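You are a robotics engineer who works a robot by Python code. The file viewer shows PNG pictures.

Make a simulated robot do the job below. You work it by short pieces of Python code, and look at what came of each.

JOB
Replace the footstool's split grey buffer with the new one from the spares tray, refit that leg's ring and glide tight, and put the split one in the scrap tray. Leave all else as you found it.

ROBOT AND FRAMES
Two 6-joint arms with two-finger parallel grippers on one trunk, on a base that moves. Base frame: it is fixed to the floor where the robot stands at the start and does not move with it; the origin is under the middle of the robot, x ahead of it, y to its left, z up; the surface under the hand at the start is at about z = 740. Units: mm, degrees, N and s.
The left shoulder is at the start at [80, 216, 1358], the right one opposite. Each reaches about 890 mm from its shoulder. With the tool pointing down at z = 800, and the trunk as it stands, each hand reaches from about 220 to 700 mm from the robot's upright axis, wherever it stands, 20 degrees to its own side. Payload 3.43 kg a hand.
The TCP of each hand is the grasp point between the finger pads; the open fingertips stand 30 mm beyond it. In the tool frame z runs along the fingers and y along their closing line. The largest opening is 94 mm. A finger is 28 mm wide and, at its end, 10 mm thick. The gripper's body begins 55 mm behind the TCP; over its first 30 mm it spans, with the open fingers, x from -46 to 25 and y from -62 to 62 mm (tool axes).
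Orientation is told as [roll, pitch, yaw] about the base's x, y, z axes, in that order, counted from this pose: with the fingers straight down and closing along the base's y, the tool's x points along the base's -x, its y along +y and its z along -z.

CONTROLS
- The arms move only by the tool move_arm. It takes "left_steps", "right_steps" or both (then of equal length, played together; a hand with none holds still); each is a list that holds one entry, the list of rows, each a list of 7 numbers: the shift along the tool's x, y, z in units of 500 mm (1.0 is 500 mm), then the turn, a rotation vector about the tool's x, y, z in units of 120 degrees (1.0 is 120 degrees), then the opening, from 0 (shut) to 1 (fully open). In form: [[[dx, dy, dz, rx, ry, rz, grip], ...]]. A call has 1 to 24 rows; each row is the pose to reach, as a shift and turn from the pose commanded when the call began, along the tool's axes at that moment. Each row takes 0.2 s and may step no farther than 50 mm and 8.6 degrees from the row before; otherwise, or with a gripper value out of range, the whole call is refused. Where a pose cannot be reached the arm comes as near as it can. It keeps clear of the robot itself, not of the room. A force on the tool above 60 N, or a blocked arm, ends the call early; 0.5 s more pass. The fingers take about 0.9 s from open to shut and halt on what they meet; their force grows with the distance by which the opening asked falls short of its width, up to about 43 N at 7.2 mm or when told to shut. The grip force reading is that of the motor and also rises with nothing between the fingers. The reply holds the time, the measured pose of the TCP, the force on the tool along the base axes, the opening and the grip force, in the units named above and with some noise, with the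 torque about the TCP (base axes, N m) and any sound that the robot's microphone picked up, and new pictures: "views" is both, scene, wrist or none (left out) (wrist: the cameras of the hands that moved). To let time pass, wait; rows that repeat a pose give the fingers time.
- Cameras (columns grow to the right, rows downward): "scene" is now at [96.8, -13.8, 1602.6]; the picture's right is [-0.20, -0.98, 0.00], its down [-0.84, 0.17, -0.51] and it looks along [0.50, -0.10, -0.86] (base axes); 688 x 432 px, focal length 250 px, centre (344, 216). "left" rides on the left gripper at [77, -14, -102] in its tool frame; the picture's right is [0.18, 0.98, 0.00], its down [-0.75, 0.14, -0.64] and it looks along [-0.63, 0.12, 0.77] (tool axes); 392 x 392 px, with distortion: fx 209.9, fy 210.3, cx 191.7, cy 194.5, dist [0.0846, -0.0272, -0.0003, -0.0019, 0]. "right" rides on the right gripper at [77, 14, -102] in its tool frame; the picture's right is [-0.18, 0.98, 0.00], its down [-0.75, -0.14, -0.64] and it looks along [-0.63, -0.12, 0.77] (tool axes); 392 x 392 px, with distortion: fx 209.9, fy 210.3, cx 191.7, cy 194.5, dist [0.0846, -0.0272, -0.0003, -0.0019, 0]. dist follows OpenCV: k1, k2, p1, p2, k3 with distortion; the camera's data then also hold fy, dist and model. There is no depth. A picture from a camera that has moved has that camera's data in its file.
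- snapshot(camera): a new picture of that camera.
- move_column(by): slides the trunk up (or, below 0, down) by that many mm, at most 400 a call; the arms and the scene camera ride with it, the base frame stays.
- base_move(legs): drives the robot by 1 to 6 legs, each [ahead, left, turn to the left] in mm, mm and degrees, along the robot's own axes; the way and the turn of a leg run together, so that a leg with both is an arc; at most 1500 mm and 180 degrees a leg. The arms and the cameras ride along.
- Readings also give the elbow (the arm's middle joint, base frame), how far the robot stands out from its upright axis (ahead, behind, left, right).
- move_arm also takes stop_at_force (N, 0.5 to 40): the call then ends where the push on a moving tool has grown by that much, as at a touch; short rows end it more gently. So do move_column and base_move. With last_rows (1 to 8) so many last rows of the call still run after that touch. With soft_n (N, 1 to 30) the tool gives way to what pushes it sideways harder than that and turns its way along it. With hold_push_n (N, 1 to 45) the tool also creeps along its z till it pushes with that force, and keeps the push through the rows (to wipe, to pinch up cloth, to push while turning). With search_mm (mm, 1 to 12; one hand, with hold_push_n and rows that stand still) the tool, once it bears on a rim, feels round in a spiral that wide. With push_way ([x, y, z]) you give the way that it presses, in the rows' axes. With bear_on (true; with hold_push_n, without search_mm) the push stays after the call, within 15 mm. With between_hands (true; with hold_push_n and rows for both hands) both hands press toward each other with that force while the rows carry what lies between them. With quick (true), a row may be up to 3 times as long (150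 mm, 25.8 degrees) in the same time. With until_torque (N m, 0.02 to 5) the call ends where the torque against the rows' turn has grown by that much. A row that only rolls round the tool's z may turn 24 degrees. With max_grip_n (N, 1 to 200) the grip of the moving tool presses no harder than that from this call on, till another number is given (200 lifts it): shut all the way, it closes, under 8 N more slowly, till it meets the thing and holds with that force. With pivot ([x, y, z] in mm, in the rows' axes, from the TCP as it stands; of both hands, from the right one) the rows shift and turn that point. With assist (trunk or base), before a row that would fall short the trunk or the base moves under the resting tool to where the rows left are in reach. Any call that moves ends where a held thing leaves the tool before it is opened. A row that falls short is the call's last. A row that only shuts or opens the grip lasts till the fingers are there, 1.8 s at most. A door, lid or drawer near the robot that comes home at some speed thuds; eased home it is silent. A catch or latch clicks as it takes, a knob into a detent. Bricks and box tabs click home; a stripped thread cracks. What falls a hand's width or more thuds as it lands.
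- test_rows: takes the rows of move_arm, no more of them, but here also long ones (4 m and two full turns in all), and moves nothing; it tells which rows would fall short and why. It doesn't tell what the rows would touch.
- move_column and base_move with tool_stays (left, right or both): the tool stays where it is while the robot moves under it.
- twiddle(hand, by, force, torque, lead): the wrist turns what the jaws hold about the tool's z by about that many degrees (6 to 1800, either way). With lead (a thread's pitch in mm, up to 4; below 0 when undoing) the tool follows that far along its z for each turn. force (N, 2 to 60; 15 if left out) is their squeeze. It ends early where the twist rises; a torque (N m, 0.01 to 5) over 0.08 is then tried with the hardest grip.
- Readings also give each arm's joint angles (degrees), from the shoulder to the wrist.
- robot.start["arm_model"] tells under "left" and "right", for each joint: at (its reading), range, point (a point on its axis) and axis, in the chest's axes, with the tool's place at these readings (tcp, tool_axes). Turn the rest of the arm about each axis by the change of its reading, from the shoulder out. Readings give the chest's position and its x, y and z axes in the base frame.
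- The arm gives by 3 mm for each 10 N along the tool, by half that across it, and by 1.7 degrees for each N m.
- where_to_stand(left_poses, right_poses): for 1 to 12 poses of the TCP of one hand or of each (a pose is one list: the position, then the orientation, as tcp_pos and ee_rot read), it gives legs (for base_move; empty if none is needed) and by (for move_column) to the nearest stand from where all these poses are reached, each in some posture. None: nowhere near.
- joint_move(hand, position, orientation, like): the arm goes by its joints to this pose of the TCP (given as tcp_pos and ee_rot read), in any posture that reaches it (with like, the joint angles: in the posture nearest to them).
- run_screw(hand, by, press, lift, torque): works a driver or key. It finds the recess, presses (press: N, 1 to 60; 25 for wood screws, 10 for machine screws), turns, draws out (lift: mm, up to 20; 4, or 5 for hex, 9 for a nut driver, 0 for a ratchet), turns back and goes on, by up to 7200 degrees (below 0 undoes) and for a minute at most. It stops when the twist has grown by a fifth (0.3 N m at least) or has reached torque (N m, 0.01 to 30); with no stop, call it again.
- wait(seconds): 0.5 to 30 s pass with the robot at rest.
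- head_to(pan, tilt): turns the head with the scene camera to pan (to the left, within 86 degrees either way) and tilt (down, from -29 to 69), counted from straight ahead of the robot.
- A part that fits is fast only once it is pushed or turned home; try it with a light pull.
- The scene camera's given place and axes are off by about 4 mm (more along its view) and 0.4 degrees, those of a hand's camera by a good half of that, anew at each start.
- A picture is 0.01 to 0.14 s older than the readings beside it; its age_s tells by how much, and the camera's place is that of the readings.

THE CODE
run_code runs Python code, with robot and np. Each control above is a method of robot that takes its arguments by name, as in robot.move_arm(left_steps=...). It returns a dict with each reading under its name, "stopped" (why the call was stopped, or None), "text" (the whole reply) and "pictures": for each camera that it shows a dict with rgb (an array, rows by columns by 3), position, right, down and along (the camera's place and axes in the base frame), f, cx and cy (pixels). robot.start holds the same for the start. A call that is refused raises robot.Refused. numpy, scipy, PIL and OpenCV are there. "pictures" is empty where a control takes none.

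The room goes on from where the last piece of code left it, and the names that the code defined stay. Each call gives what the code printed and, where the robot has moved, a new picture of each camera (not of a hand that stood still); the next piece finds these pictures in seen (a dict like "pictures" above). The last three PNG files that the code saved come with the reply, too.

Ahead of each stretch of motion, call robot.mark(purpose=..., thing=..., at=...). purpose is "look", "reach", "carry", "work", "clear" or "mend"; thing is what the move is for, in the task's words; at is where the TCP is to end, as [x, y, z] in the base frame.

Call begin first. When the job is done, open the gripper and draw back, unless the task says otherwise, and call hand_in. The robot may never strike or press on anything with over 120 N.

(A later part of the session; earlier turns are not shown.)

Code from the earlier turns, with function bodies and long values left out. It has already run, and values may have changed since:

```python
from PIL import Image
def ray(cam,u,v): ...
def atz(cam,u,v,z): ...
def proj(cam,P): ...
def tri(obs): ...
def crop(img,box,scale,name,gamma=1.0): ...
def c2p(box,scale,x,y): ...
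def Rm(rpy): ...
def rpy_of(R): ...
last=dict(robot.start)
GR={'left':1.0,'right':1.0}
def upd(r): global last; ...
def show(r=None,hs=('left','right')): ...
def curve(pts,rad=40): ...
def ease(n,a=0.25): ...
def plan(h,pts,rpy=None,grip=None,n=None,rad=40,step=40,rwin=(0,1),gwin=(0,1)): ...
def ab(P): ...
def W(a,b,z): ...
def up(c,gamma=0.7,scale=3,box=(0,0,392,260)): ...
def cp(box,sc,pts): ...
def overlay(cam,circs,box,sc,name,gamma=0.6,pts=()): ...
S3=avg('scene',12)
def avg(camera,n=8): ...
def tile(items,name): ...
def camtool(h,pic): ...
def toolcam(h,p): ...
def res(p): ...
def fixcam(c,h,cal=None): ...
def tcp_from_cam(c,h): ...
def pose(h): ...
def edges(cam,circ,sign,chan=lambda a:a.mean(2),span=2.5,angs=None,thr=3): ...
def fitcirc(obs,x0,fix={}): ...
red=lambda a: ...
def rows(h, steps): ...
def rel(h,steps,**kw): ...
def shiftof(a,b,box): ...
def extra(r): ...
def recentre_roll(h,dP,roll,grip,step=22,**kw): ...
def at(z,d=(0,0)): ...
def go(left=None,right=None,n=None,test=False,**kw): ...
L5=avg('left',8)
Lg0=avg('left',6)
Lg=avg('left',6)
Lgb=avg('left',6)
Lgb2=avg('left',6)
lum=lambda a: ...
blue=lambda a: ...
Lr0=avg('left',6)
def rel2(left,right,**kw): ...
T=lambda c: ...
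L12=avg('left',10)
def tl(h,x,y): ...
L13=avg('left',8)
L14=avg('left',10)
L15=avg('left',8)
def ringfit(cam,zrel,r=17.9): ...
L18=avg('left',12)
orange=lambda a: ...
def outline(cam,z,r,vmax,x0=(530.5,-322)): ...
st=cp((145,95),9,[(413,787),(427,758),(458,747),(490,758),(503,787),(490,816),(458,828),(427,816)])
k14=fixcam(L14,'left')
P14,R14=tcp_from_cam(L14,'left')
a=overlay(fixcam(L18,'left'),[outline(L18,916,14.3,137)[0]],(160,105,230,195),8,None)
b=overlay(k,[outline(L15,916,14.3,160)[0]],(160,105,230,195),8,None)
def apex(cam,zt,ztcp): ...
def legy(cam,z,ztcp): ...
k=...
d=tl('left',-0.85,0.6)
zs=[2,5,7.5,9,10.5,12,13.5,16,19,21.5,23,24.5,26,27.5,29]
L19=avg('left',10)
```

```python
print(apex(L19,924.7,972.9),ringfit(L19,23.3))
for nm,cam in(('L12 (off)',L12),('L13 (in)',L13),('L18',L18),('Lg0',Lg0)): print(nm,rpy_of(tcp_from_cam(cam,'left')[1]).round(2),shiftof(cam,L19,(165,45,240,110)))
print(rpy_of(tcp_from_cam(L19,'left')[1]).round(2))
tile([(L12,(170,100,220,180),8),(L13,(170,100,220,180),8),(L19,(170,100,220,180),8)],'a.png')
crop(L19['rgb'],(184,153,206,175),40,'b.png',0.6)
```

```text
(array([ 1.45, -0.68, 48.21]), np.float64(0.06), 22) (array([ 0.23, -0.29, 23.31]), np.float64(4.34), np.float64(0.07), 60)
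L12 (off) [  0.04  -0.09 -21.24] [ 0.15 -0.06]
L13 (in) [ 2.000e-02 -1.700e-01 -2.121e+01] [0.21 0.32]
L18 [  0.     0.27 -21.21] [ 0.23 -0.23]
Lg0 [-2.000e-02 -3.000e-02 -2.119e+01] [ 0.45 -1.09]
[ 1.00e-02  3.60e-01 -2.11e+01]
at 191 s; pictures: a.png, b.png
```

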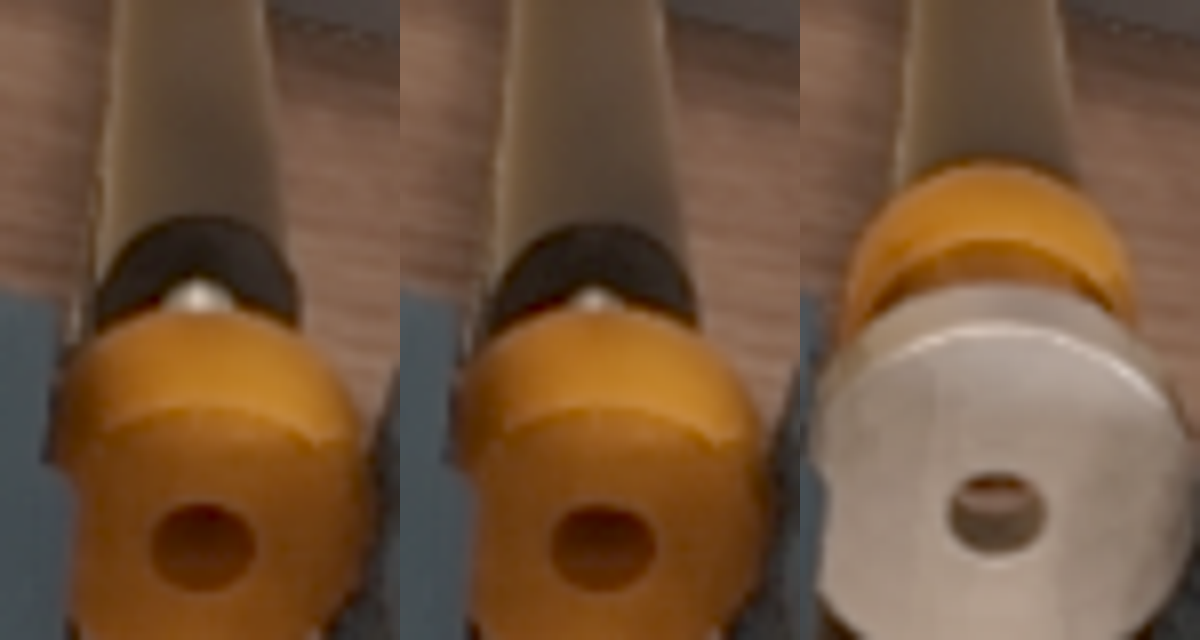

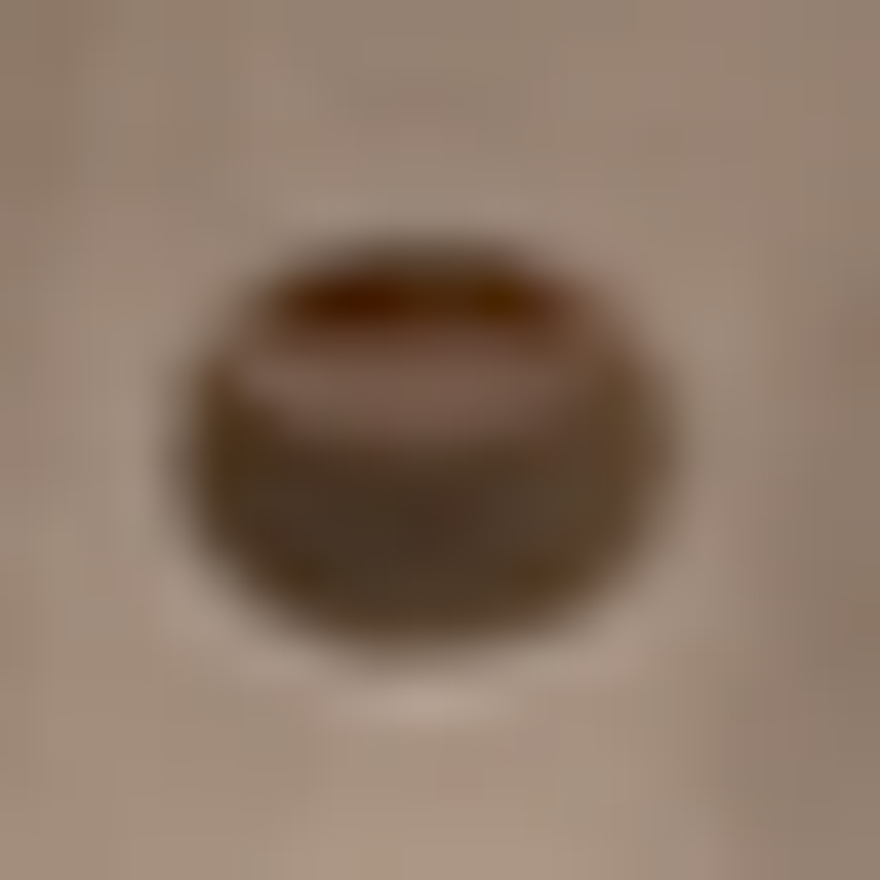

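```python
rel('left',[(tl('left',x,y),0,0.0) for x,y in[(0.4,-0.2),(0.7,-0.3),(1.0,-0.4),(1.1,-0.4),(1.1,-0.4),(1.1,-0.4)]],hold_push_n=3)
print(pose('left')[0])
L20=avg('left',8);crop(L20['rgb'],(165,115,225,195),11,'a.png',0.6)
```

```text
t 192.5 stopped None chest z 1471.3
left [530.0, -322.1, 966.4] [0.0, 0.4, -21.2] F [-0.1, -0.2, 0.7] T [-0.02, -0.03, 0.0] w 34.8 gf 19.3 q [-34.2, 15.1, 0.0, 88.9, 0.1, -104.3, 34.4]
["left joints allow a turn about the tool's z of: [200.0, -130.0]"]
[ 529.84706181 -320.48169538  967.27671318]
at 193 s; pictures: scene, left, a.png
```

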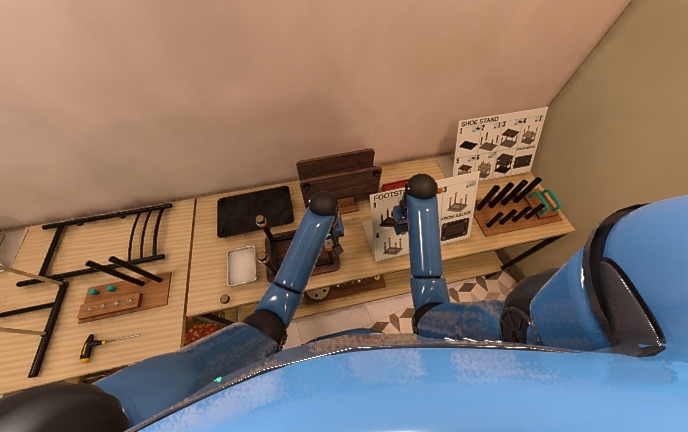

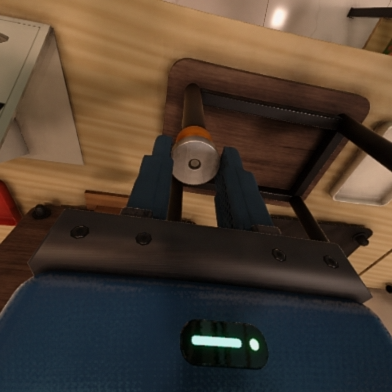

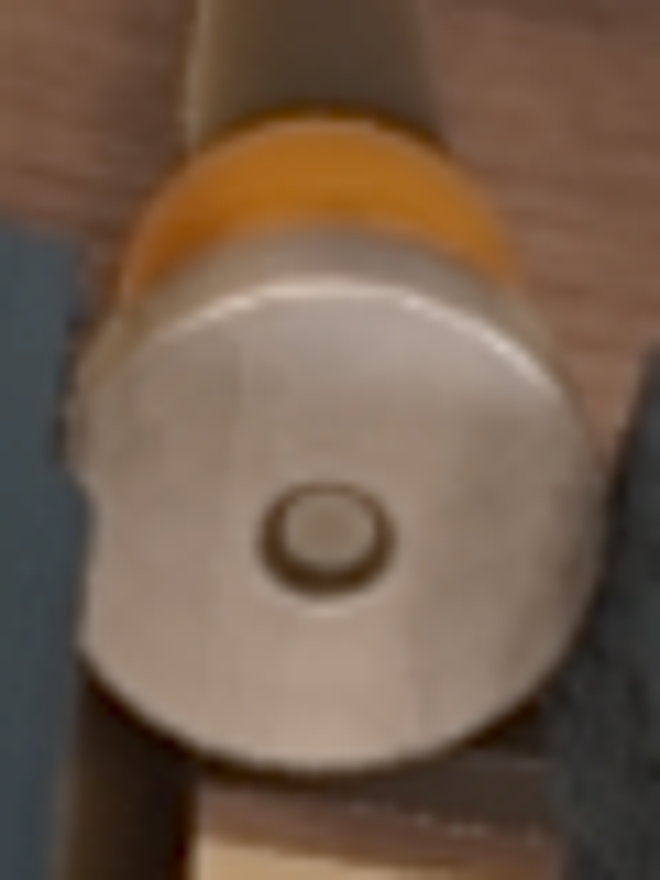

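```python
rel('left',[([0,0,-z],0,0.0) for z in(3,6,8,9.5,11,12.5,14,15.5)],stop_at_force=5)
Pr2=(pose('left')[0]+np.array(last['left_tcp_pos']))/2;print(Pr2)
L21=avg('left',8);tile([(Lr0,(160,115,230,195),8),(L21,(160,115,230,195),8)],'a.png')
```

```text
t 194.3 stopped stopped in row 6 (left hand): the force on the tool changed by as much as was asked; the commanded pose now lies on the row's line, as far along as the tool got chest z 1471.2
left [530.8, -322.2, 957.0] [0.0, 0.4, -21.2] F [-0.7, 0.6, 0.5] T [0.02, -0.01, 0.03] w 34.8 gf 19.2 q [-34.2, 15.0, 0.0, 87.4, 0.1, -102.8, 34.5]
["left joints allow a turn about the tool's z of: [200.0, -130.0]", "stopped in row 6 (left hand): the force on the tool changed by as much as was asked; the commanded pose now lies on the row's line, as far along as the tool got"]
[ 530.5632122  -322.19517478  957.92528977]
at 194 s; pictures: scene, left, a.png
```

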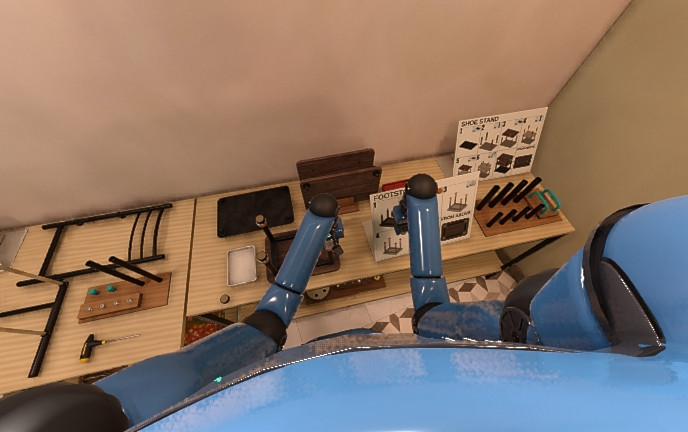

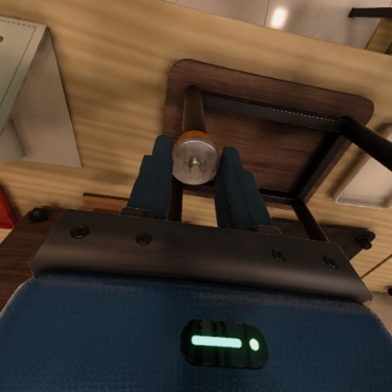

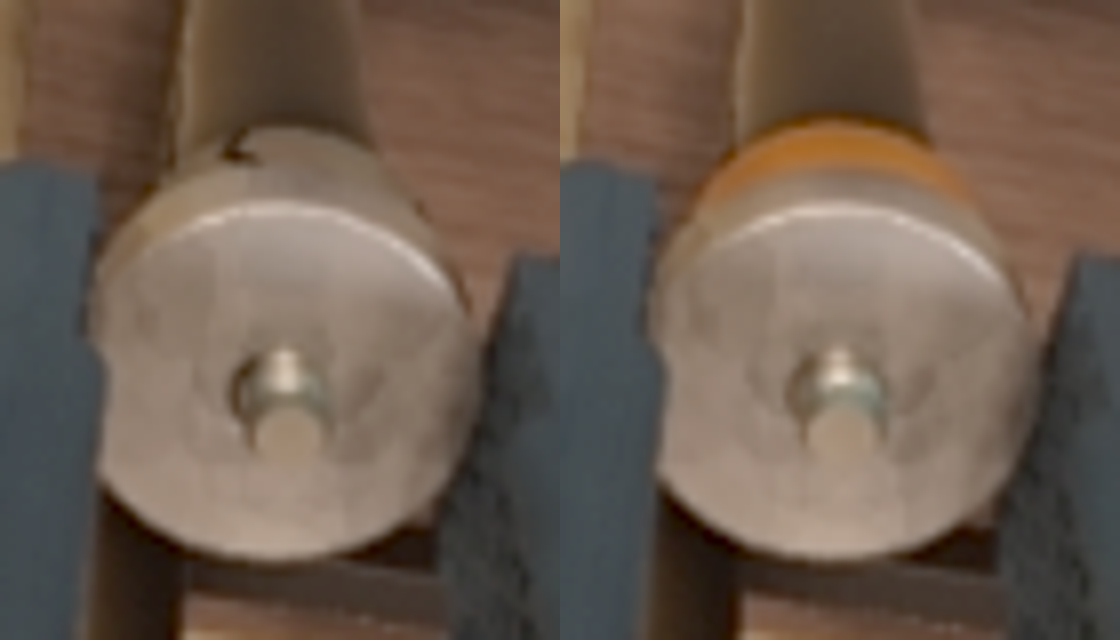

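```python
robot.mark(purpose='clear',thing='ring',at=[float(Pr2[0]),float(Pr2[1]),992])
rel('left',[([0,0,0],0,0.52)])
L22=avg('left',8)
robot.mark(purpose='reach',thing='glide',at=[629.4,84.2,771.5])
P,_=pose('left')
go(left=dict(pts=[[P[0],P[1],992],W(560,0,992),W(553,170,990),W(558,305,900),[629.4,84.2,776]],rpy=[0,0,-21.3],grip=0.47,rad=35,step=45))
L23=avg('left',10)
def feltfit(cam,zrel):
    k=fixcam(cam,'left');P,Rt=tcp_from_cam(cam,'left');h=[P[0],P[1],P[2]-zrel,13.7]
    for it in range(4):
        h,er,n=fitcirc([(k,edges(k,h,-1,red,span=2.5 if it<2 else 1.2,thr=5))],h,fix=dict(z=P[2]-zrel))
    return (Rt.T@(h[:3]-P)).round(2),h[3],er,n
P,Rt=pose('left');z23=(P[2]+last['left_tcp_pos'][2])/2
print('on stud',feltfit(L5,17),'held',feltfit(Lg0,17),feltfit(Lgb,17),'released',feltfit(Lgb2,17),'now',feltfit(L23,17+z23-770.6),z23,rpy_of(Rt))
```

```text
t 195.1 stopped None chest z 1471.3
left [530.9, -322.3, 956.7] [0.0, 0.4, -21.2] F [0.6, -0.5, 0.0] T [0.0, -0.01, 0.0] w 48.6 gf 0.0 q [-34.2, 15.0, 0.0, 87.4, 0.1, -102.7, 34.5]
["left joints allow a turn about the tool's z of: [200.0, -130.0]"]
t 199.0 stopped None chest z 1471.3
left [630.2, 84.9, 775.9] [0.4, -0.1, -21.3] F [0.2, -0.6, 0.1] T [-0.02, 0.0, 0.02] w 44.7 gf 0.0 q [27.5, 3.8, 0.0, 68.6, -0.2, -72.1, -27.4]
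on stud (array([ 0.37, -0.48, 17.  ]), np.float64(13.73), np.float64(0.28), 53) held (array([-0.63, -0.41, 17.  ]), np.float64(13.89), np.float64(0.2), 42) (array([-0.24, -0.47, 17.  ]), np.float64(13.56), np.float64(0.13), 37) released (array([-0.4 , -0.34, 17.  ]), np.float64(13.64), np.float64(0.2), 46) now (array([-1.44, -0.7 , 22.98]), np.float64(13.74), np.float64(0.19), 45) 776.577703521936 [  0.19707541  -0.22649851 -21.26315405]
at 199 s; pictures: scene, left
```

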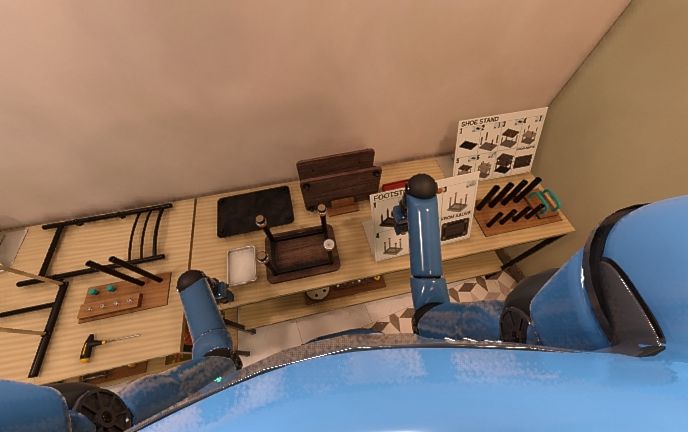

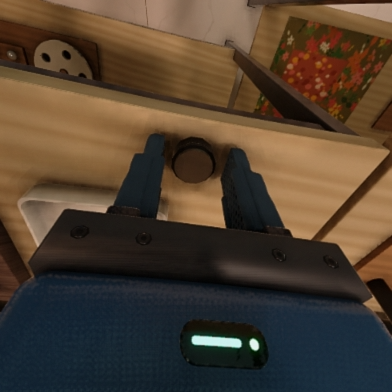

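```python
d=tl('left',-0.3,-0.3)+[0,0,773-z23]
rel('left',[(d,0,0.42),(d,0,0.0)],max_grip_n=22)
Pg2=(pose('left')[0]+np.array(last['left_tcp_pos']))/2;print(Pg2)
L24=avg('left',8);zr=Pg2[2]-756.2;print(zr,feltfit(L24,zr))
robot.mark(purpose='carry',thing='glide',at=[530.3,-321.9,973])
AX=np.array([530.3,-321.9,0])
go(left=dict(pts=[W(558,305,905),W(552,170,994),W(565,-20,996),at(995),at(983)],rpy=[0,0,-21.3],rad=40,step=45))
L25=avg('left',12);print(feltfit(L25,zr),pose('left')[0],rpy_of(pose('left')[1]))
tile([(Lg,(160,105,230,195),8),(L25,(160,105,230,195),8)],'a.png')
```

```text
t 200.2 stopped None chest z 1471.3
left [629.6, 84.2, 770.9] [0.4, -0.1, -21.3] F [-0.2, 0.2, -0.6] T [-0.01, 0.0, -0.02] w 30.5 gf 20.3 q [27.4, 4.2, 0.0, 67.3, -0.2, -71.2, -27.3]
["left joints allow a turn about the tool's z of: [140.0, -200.0]"]
[629.22905487  84.61016697 771.43469412]
15.23469411802364 (array([ 0.57, -0.66, 15.24]), np.float64(13.4), np.float64(0.15), 35)
t 204.0 stopped None chest z 1471.3
left [529.9, -321.0, 983.8] [-0.1, -0.2, -21.4] F [-0.1, 0.6, -0.6] T [0.01, -0.04, -0.02] w 30.5 gf 20.1 q [-34.3, 15.3, 0.0, 91.7, 0.0, -106.7, 34.4]
(array([ 0.1 , -0.76, 15.24]), np.float64(13.68), np.float64(0.14), 38) [ 530.18571543 -322.82346233  983.82287158] [ -0.14289414  -0.19646818 -21.17610271]
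at 204 s; pictures: scene, left, a.png
```

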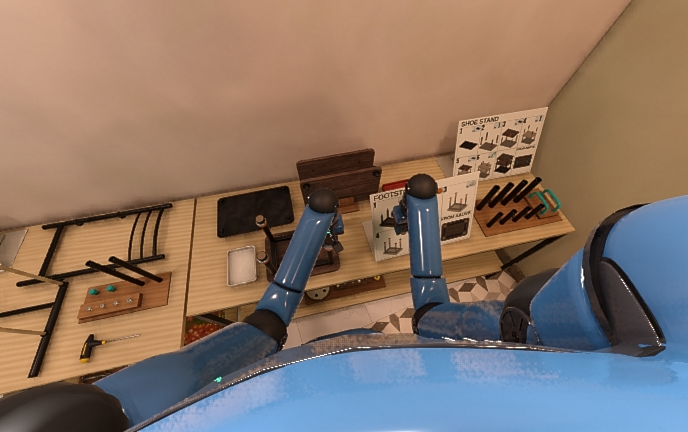

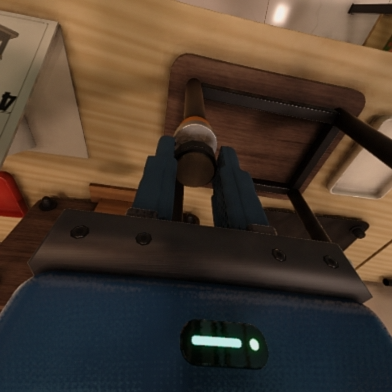

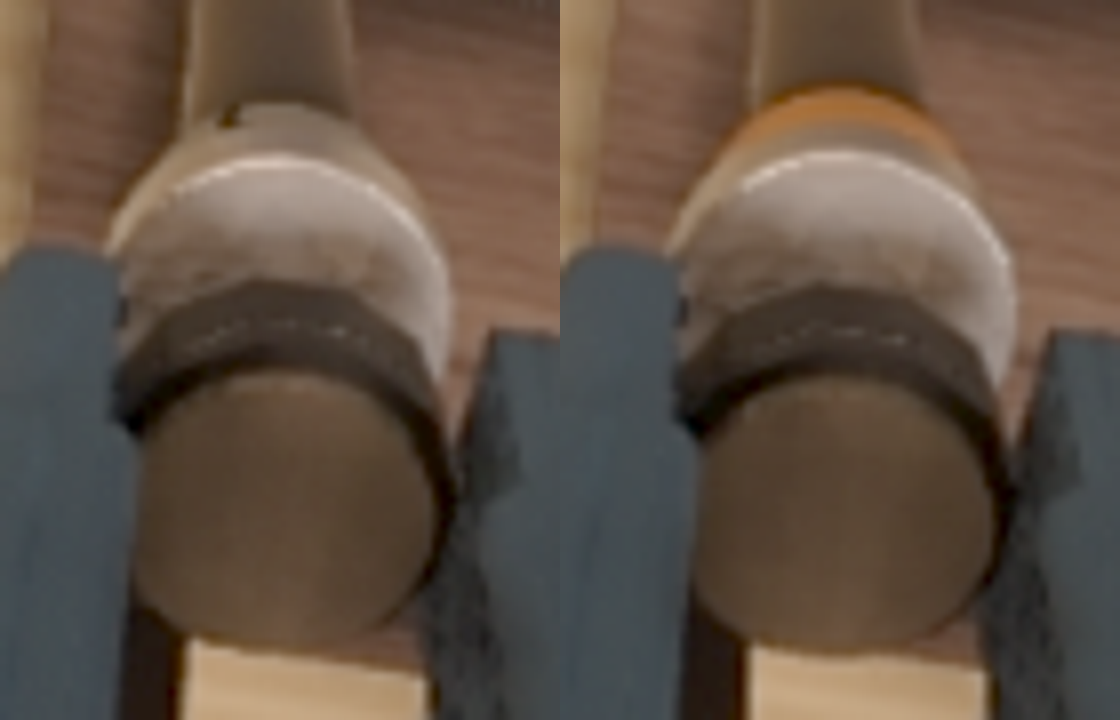

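```python
robot.mark(purpose='work',thing='glide (onto the stud and screw on)',at=[530,-321.6,966])
d=tl('left',0.6,0.4)
rel('left',[(d+[0,0,-z],0,0.0) for z in(3,6,8.5,10,11.5,13,14.5,16,17.5)],stop_at_force=4)
print(pose('left')[0])
L26=avg('left',12);tile([(Lg0,(160,110,230,195),8),(L26,(160,110,230,195),8)],'a.png')
```

```text
t 206.1 stopped stopped in row 8 (left hand): the force on the tool changed by as much as was asked; the commanded pose now lies on the row's line, as far along as the tool got chest z 1471.3
left [529.2, -321.8, 970.6] [-0.1, -0.2, -21.4] F [-0.2, 0.3, 0.6] T [0.0, 0.03, 0.04] w 30.5 gf 20.0 q [-34.3, 14.8, 0.0, 89.9, -0.1, -104.5, 34.4]
["left joints allow a turn about the tool's z of: [200.0, -130.0]", "stopped in row 8 (left hand): the force on the tool changed by as much as was asked; the commanded pose now lies on the row's line, as far along as the tool got"]
[ 529.03188357 -321.3177138   970.74577844]
at 206 s; pictures: scene, left, a.png
```

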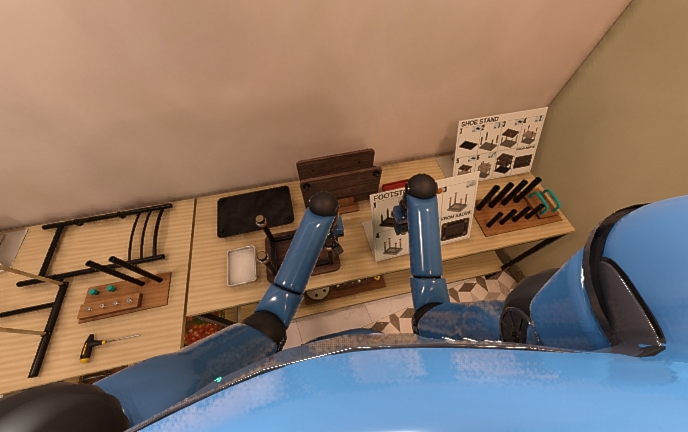

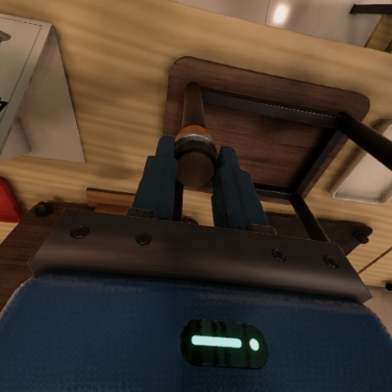

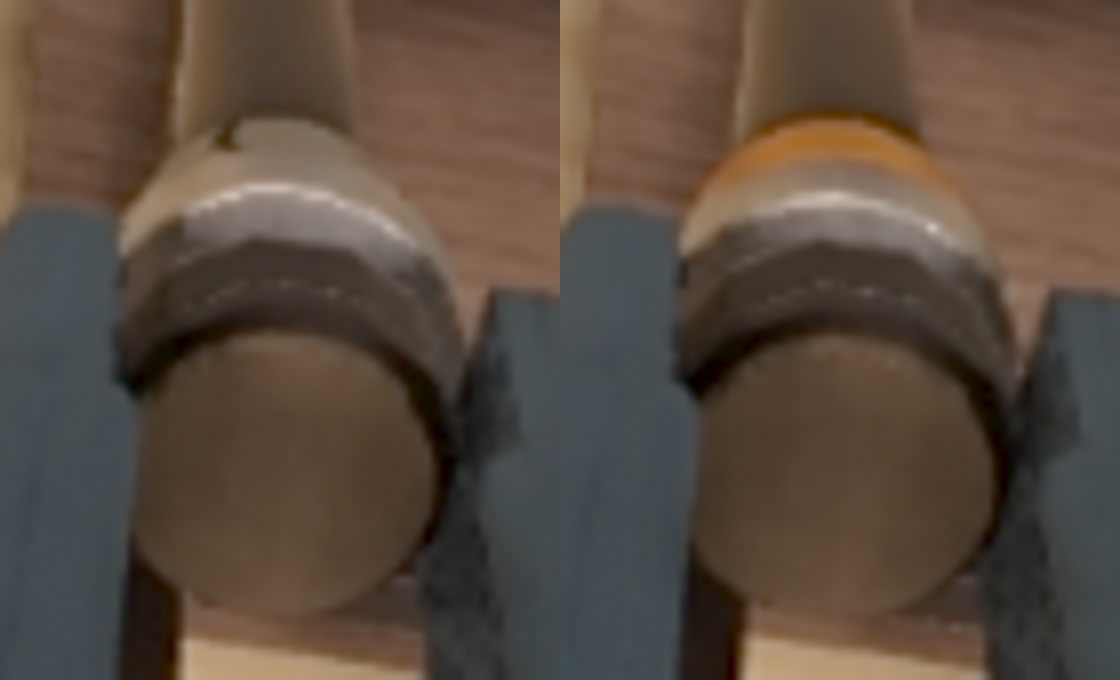

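```python
z=[0,0,0]
rel('left',[(z,a,0.0) for a in(0,6,18,36,56,76,96,116,136,156,174,186,190)],hold_push_n=5,until_torque=0.25)
print(pose('left')[0])
L27=avg('left',10);crop(L27['rgb'],(145,95,245,205),9,'a.png',0.6)
```

```text
t 209.2 stopped None chest z 1470.5
left [531.8, -323.1, 970.6] [0.1, 0.4, 148.8] F [3.7, -2.2, 4.2] T [0.06, 0.01, 0.02] w 30.5 gf 20.5 q [-34.2, 14.9, 0.0, 89.6, -0.2, -104.0, -155.5]
["left joints allow a turn about the tool's z of: [10.0, -320.0]"]
[ 531.48152197 -321.56210568  969.8062825 ]
at 209 s; pictures: scene, left, a.png
```

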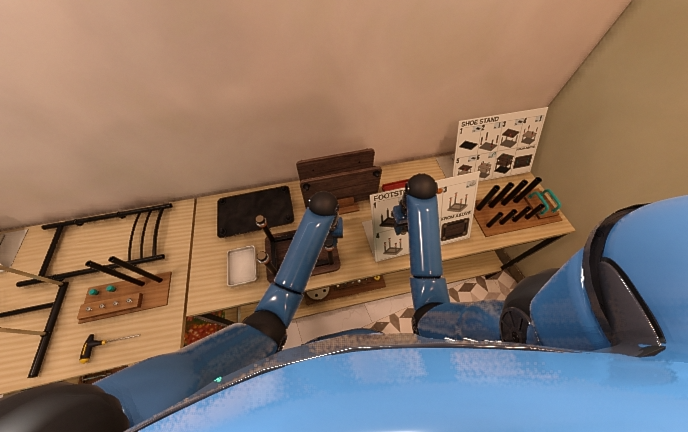

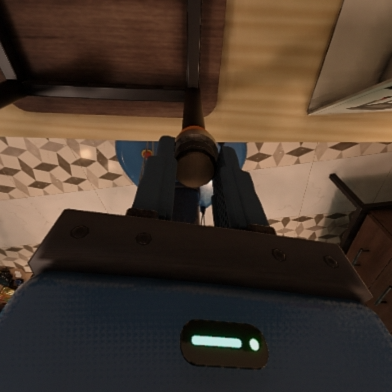

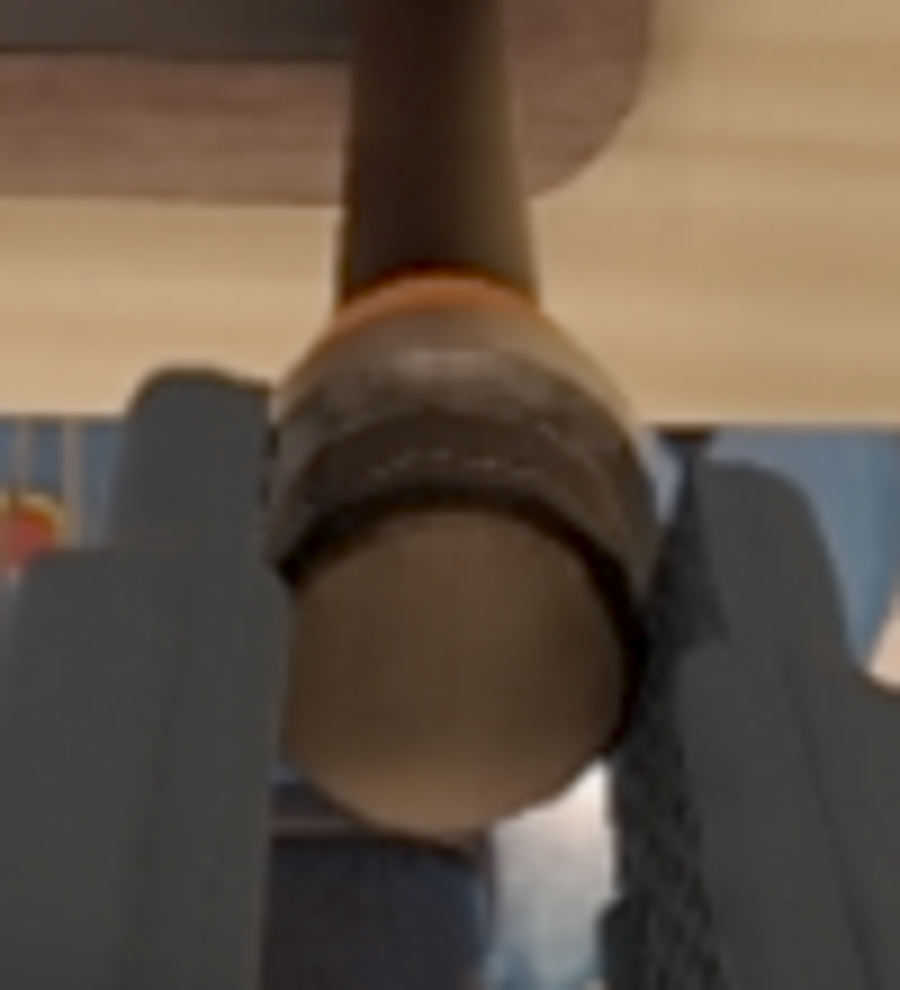

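```python
d=[0.7,-0.3,0.3]
rel('left',[(z,0,0.43)]+[(d,a,0.43) for a in(0,-15,-38,-61,-84,-107,-130,-153,-175,-190)])
P,Rt=pose('left');print(P,rpy_of(Rt))
L28=avg('left',10);zr=(P[2]+last['left_tcp_pos'][2])/2-954.5;print(zr,feltfit(L28,zr))
tile([(L5,(160,110,230,195),8),(L28,(160,110,230,195),8)],'a.png')
```

```text
t 213.1 stopped None chest z 1472.3
left [530.7, -322.0, 967.5] [-0.2, 0.1, -21.1] F [-0.9, 0.0, -0.9] T [-0.02, 0.01, 0.04] w 40.7 gf 0.1 q [-34.1, 15.0, 0.0, 89.1, 0.1, -104.0, 34.5]
["left joints allow a turn about the tool's z of: [200.0, -130.0]"]
[ 531.7560133  -322.29257006  967.35003573] [ -0.14878768  -0.14257555 -20.94971072]
12.925017863440758 (array([ 1.65, -0.5 , 12.92]), np.float64(13.52), np.float64(0.3), 52)
at 213 s; pictures: scene, left, a.png
```

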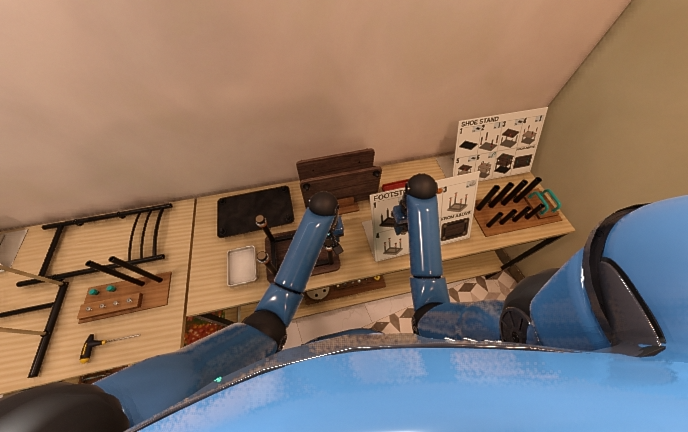

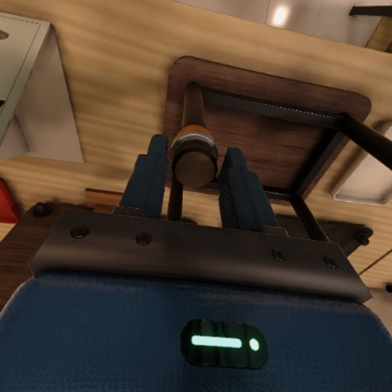

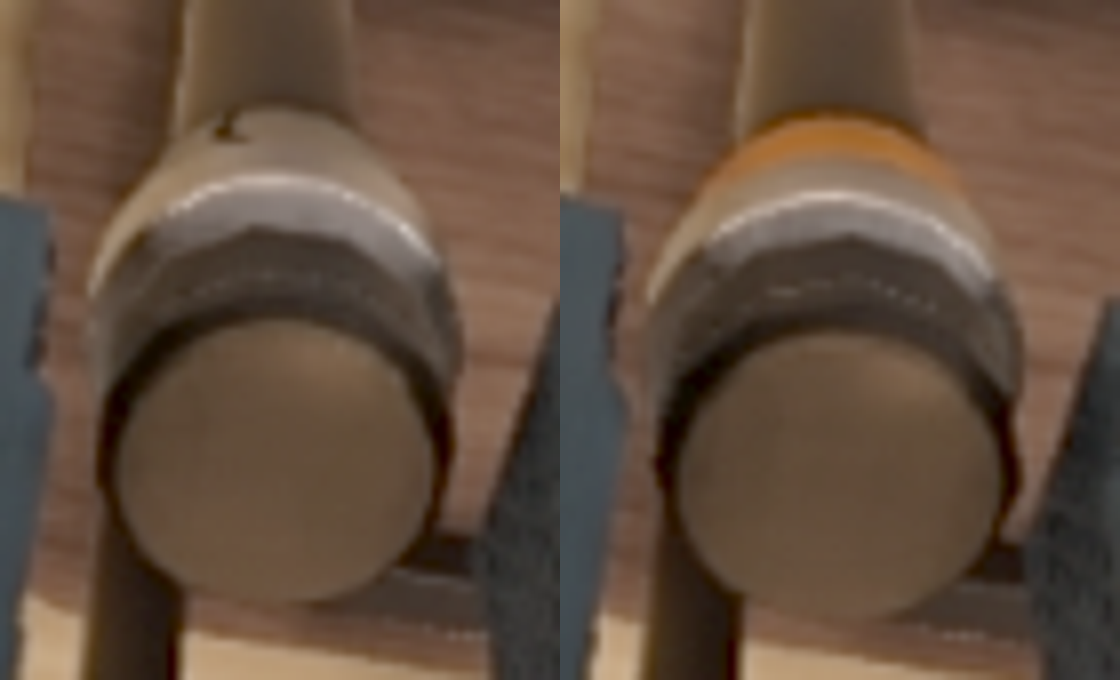

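```python
d=tl('left',0.8,0)+[0,0,4]
rel('left',[(d,0,0.42)])
r=upd(robot.twiddle(hand='left',by=1700,force=20,lead=1.25));show(r,('left',));print(extra(r));GR['left']=r['left_width']/94
L29=avg('left',8);crop(L29['rgb'],(145,95,245,205),9,'a.png',0.6)
```

```text
t 214.2 stopped None chest z 1472.3
left [530.1, -322.0, 970.7] [-0.2, 0.1, -21.1] F [0.2, 0.2, 1.0] T [0.01, -0.02, -0.02] w 39.8 gf 0.0 q [-34.2, 15.0, 0.0, 89.9, 0.1, -104.8, 34.5]
["left joints allow a turn about the tool's z of: [200.0, -130.0]"]
t 276.2 stopped None chest z 1472.3
left [530.3, -321.7, 968.5] [-0.3, -0.5, 157.8] F [-0.7, -0.7, -0.6] T [-0.02, -0.02, -0.02] w 48.1 gf 0.0 q [-34.2, 15.4, 0.0, 88.7, 0.0, -104.9, -146.6]
['fingers rolled: 1080.0', 'strokes: 7']
at 276 s; pictures: scene, left, a.png
```

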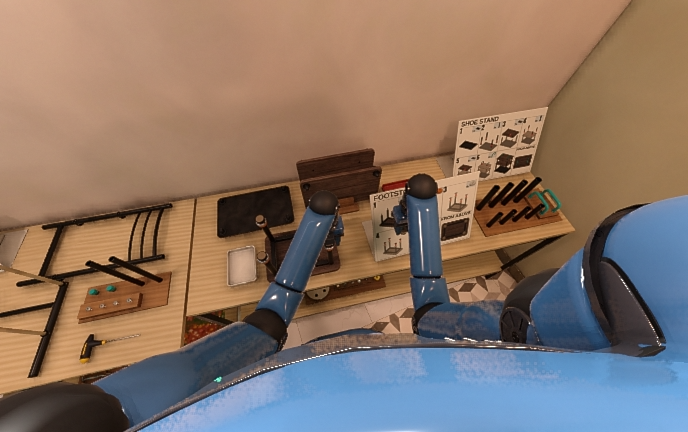

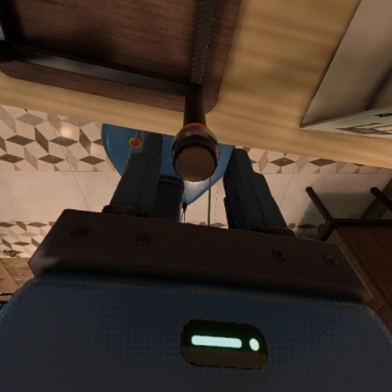

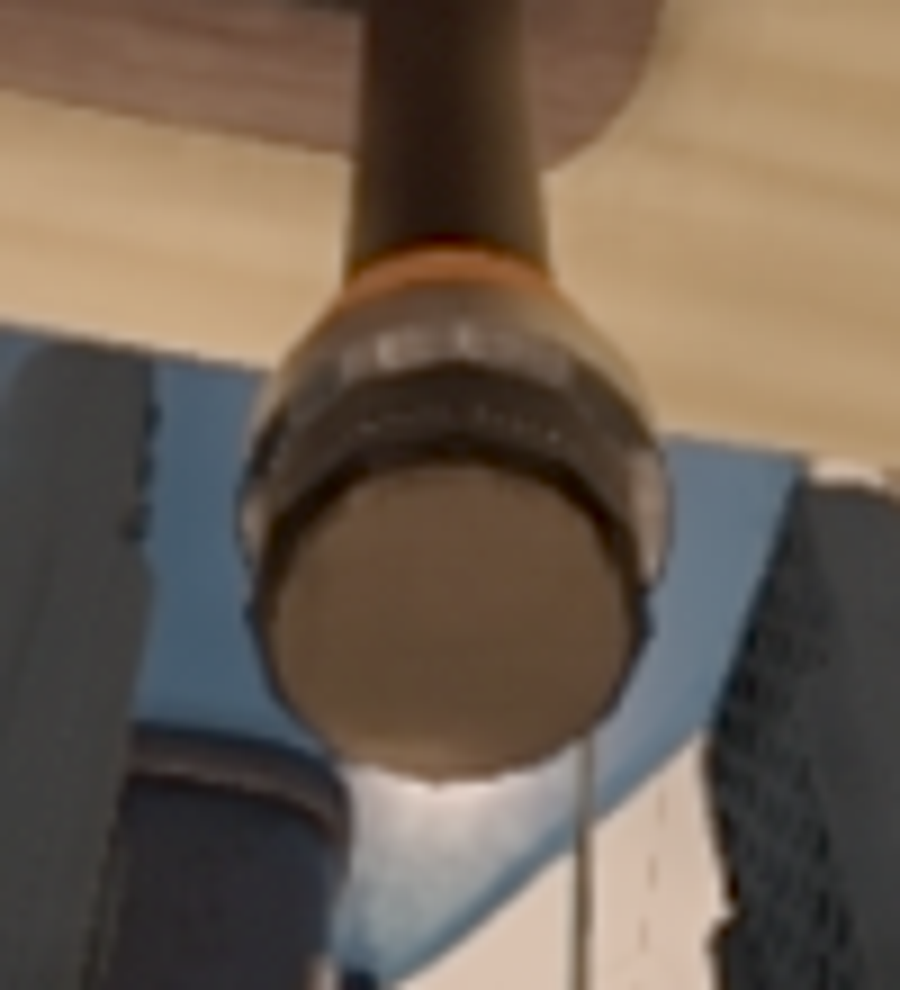

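```python
r=upd(robot.twiddle(hand='left',by=600,force=20,lead=1.25));show(r,('left',));print(extra(r));GR['left']=r['left_width']/94
L30=avg('left',8);crop(L30['rgb'],(145,95,245,205),9,'a.png',0.6)
S4=avg('scene',8)
print('stool shift in scene px',shiftof(S3,S4,(255,255,345,290)))
```

```text
t 308.9 stopped it turns too hard, or the strokes slip, at about 0.36 N m chest z 1472.3
left [530.8, -321.4, 967.0] [-0.7, 0.2, -100.7] F [0.3, 0.5, -0.3] T [0.02, -0.01, 0.04] w 48.0 gf 0.1 q [-34.0, 15.3, 0.0, 88.6, 0.3, -104.4, -45.2]
['fingers rolled: 198.0', 'strokes: 4', 'stopped: it turns too hard, or the strokes slip, at about 0.36 N m']
stool shift in scene px [0.36 0.14]
at 309 s; pictures: scene, left, a.png
```

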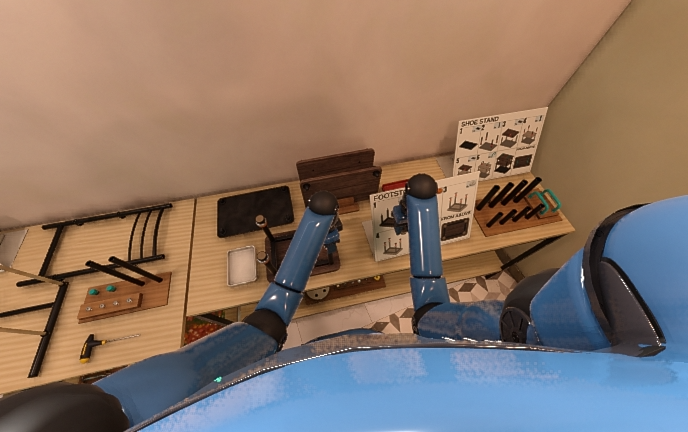

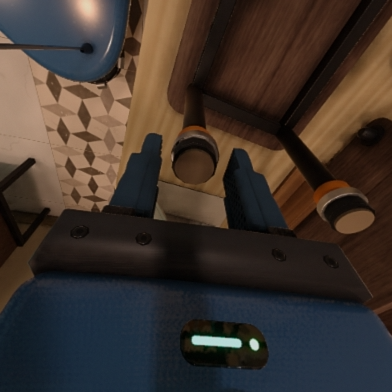

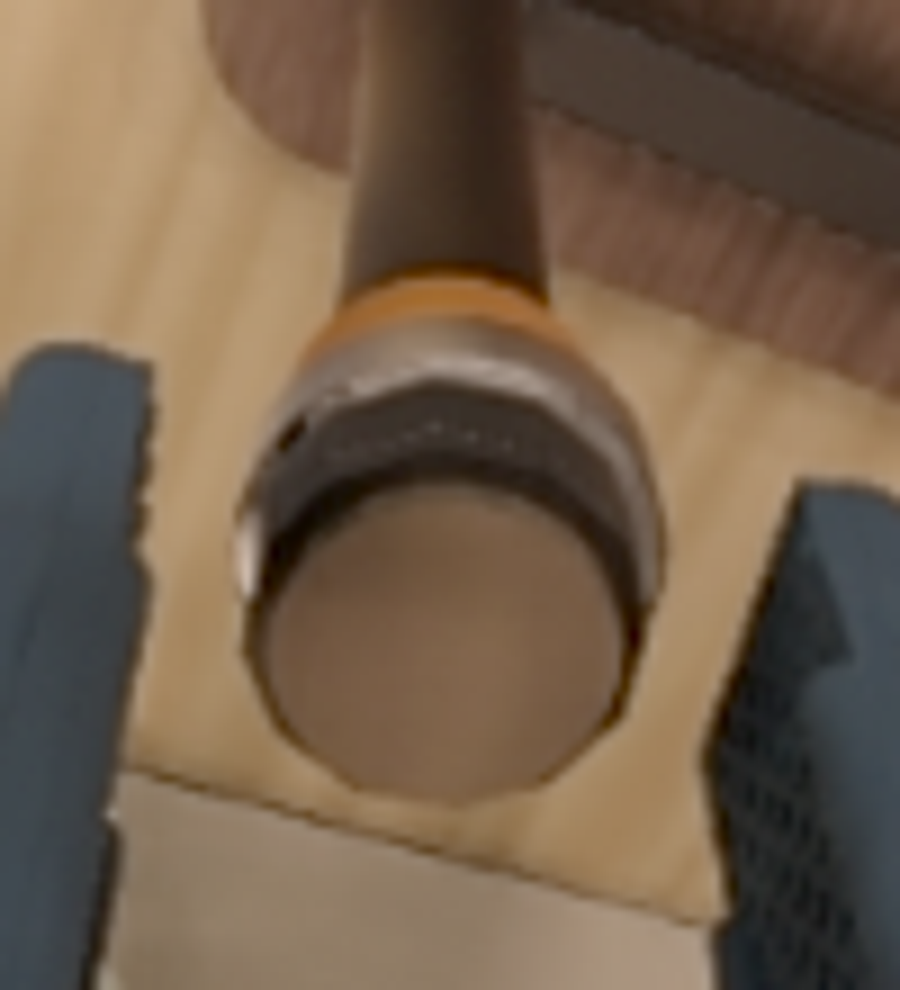

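```python
Ra=avg('right',4)
rel('left',[([0,0,0],0,0.0)],max_grip_n=200)
La_=avg('left',6)
rel('left',[([0,0,0],a,0.0) for a in np.arange(1,11)*1.0],until_torque=0.45)
Rb=avg('right',4);print('stool corner shift in right camera px',shiftof(Ra,Rb,(312,20,392,190)))
Lb_=avg('left',6);tile([(La_,(160,115,230,195),8),(Lb_,(160,115,230,195),8)],'a.png')
```

```text
t 310.5 stopped None chest z 1472.3
left [530.7, -321.4, 967.0] [-0.8, 0.2, -100.7] F [-1.1, 0.2, -0.1] T [-0.01, 0.04, 0.03] w 30.2 gf 42.6 q [-34.0, 15.4, 0.0, 88.5, 0.4, -104.5, -45.2]
["left joints allow a turn about the tool's z of: [120.0, -210.0]"]
t 314.0 stopped None chest z 1472.3
left [530.7, -321.6, 967.1] [-0.8, 0.3, -110.1] F [-1.0, 1.3, -2.9] T [0.06, 0.05, 0.29] w 30.2 gf 43.3 q [-34.1, 15.5, 0.0, 88.3, 0.2, -104.7, -54.7]
["left joints allow a turn about the tool's z of: [110.0, -220.0]"]
stool corner shift in right camera px [-0.02  0.06]
at 314 s; pictures: scene, left, a.png
```

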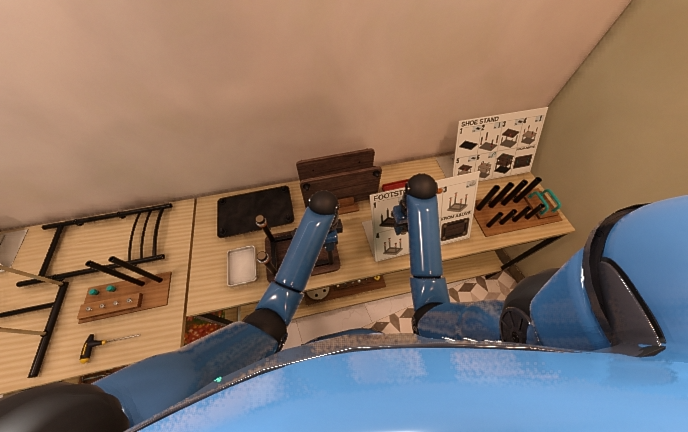

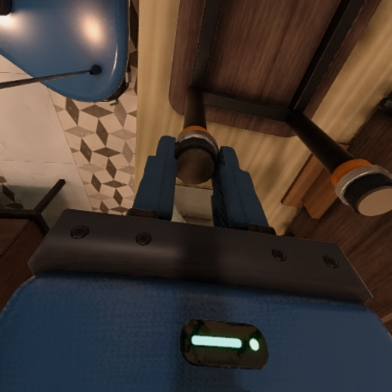

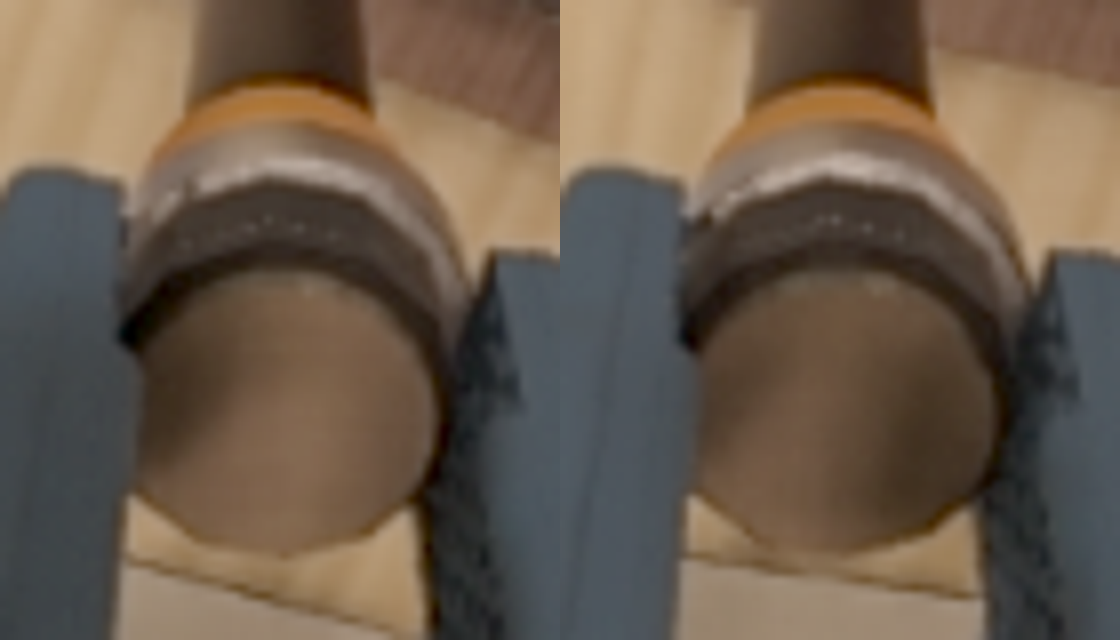

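```python
rel('left',[([0,0,-0.07*a/20],a,0.0) for a in np.arange(1,15)*1.5],until_torque=0.28)
Rb=avg('right',4);print('stool corner shift in right camera px',shiftof(Ra,Rb,(312,20,392,190)))
Lc_=avg('left',6);tile([(Lb_,(160,115,230,195),8),(Lc_,(160,115,230,195),8)],'a.png')
```

```text
t 318.6 stopped None chest z 1472.3
left [530.8, -321.7, 967.1] [-0.7, -0.1, -130.8] F [-0.5, 0.9, -0.2] T [-0.13, -0.15, 0.37] w 30.2 gf 42.9 q [-34.0, 15.4, 0.0, 88.4, 0.3, -104.5, -75.3]
["left joints allow a turn about the tool's z of: [90.0, -240.0]"]
stool corner shift in right camera px [-0.06  0.09]
at 319 s; pictures: scene, left, a.png
```

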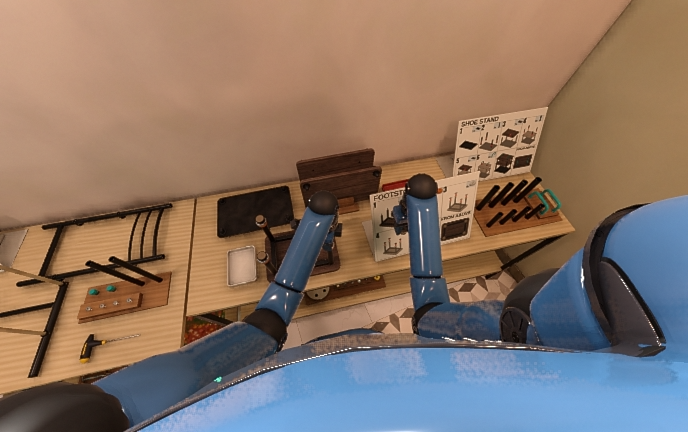

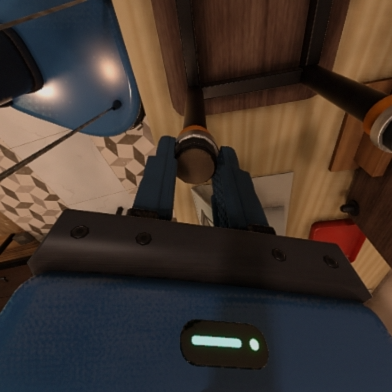

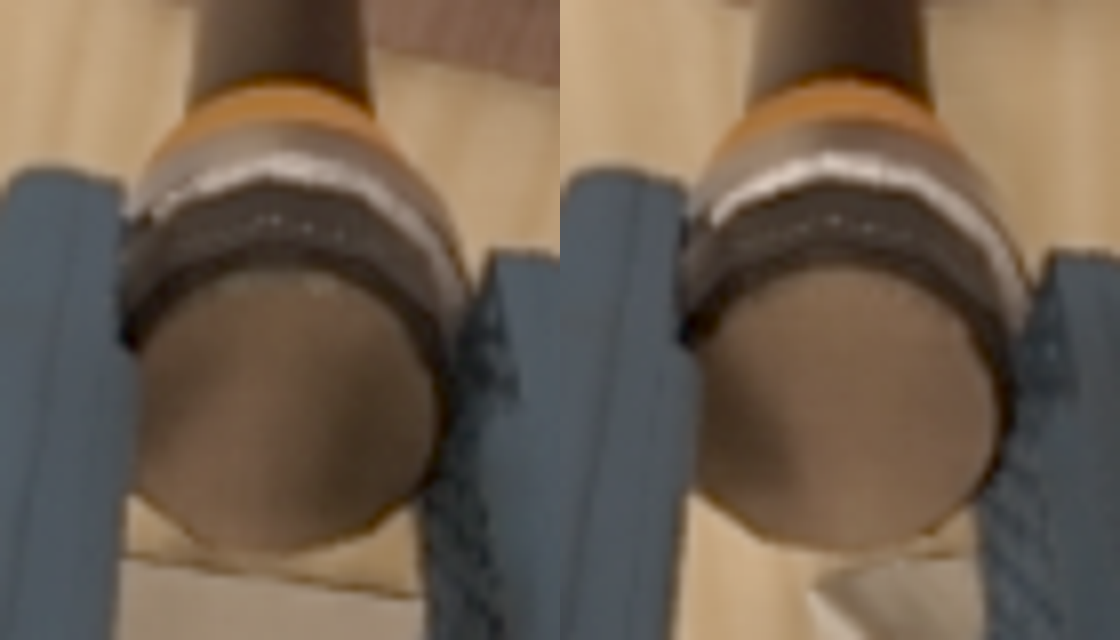

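```python
rel('left',[([0,0,-0.07*a/20],a,0.0) for a in np.arange(1,15)*2.0],until_torque=0.16)
Rb=avg('right',4);print('stool corner shift in right camera px',shiftof(Ra,Rb,(312,20,392,190)))
Ld_=avg('left',10);tile([(Lc_,(160,115,230,195),8),(Ld_,(160,115,230,195),8)],'a.png')
```

```text
t 320.3 stopped stopped in row 5 (left hand): the torque grew by the amount asked; the commanded pose is now the measured one chest z 1472.3
left [530.7, -321.7, 967.1] [-0.6, 0.0, -138.5] F [-0.9, 0.6, 0.7] T [0.01, 0.02, -0.16] w 30.2 gf 42.8 q [-34.1, 15.4, 0.0, 88.4, 0.1, -104.4, -82.9]
["left joints allow a turn about the tool's z of: [90.0, -250.0]", 'stopped in row 5 (left hand): the torque grew by the amount asked; the commanded pose is now the measured one']
stool corner shift in right camera px [-0.21  0.24]
at 320 s; pictures: scene, left, a.png
```

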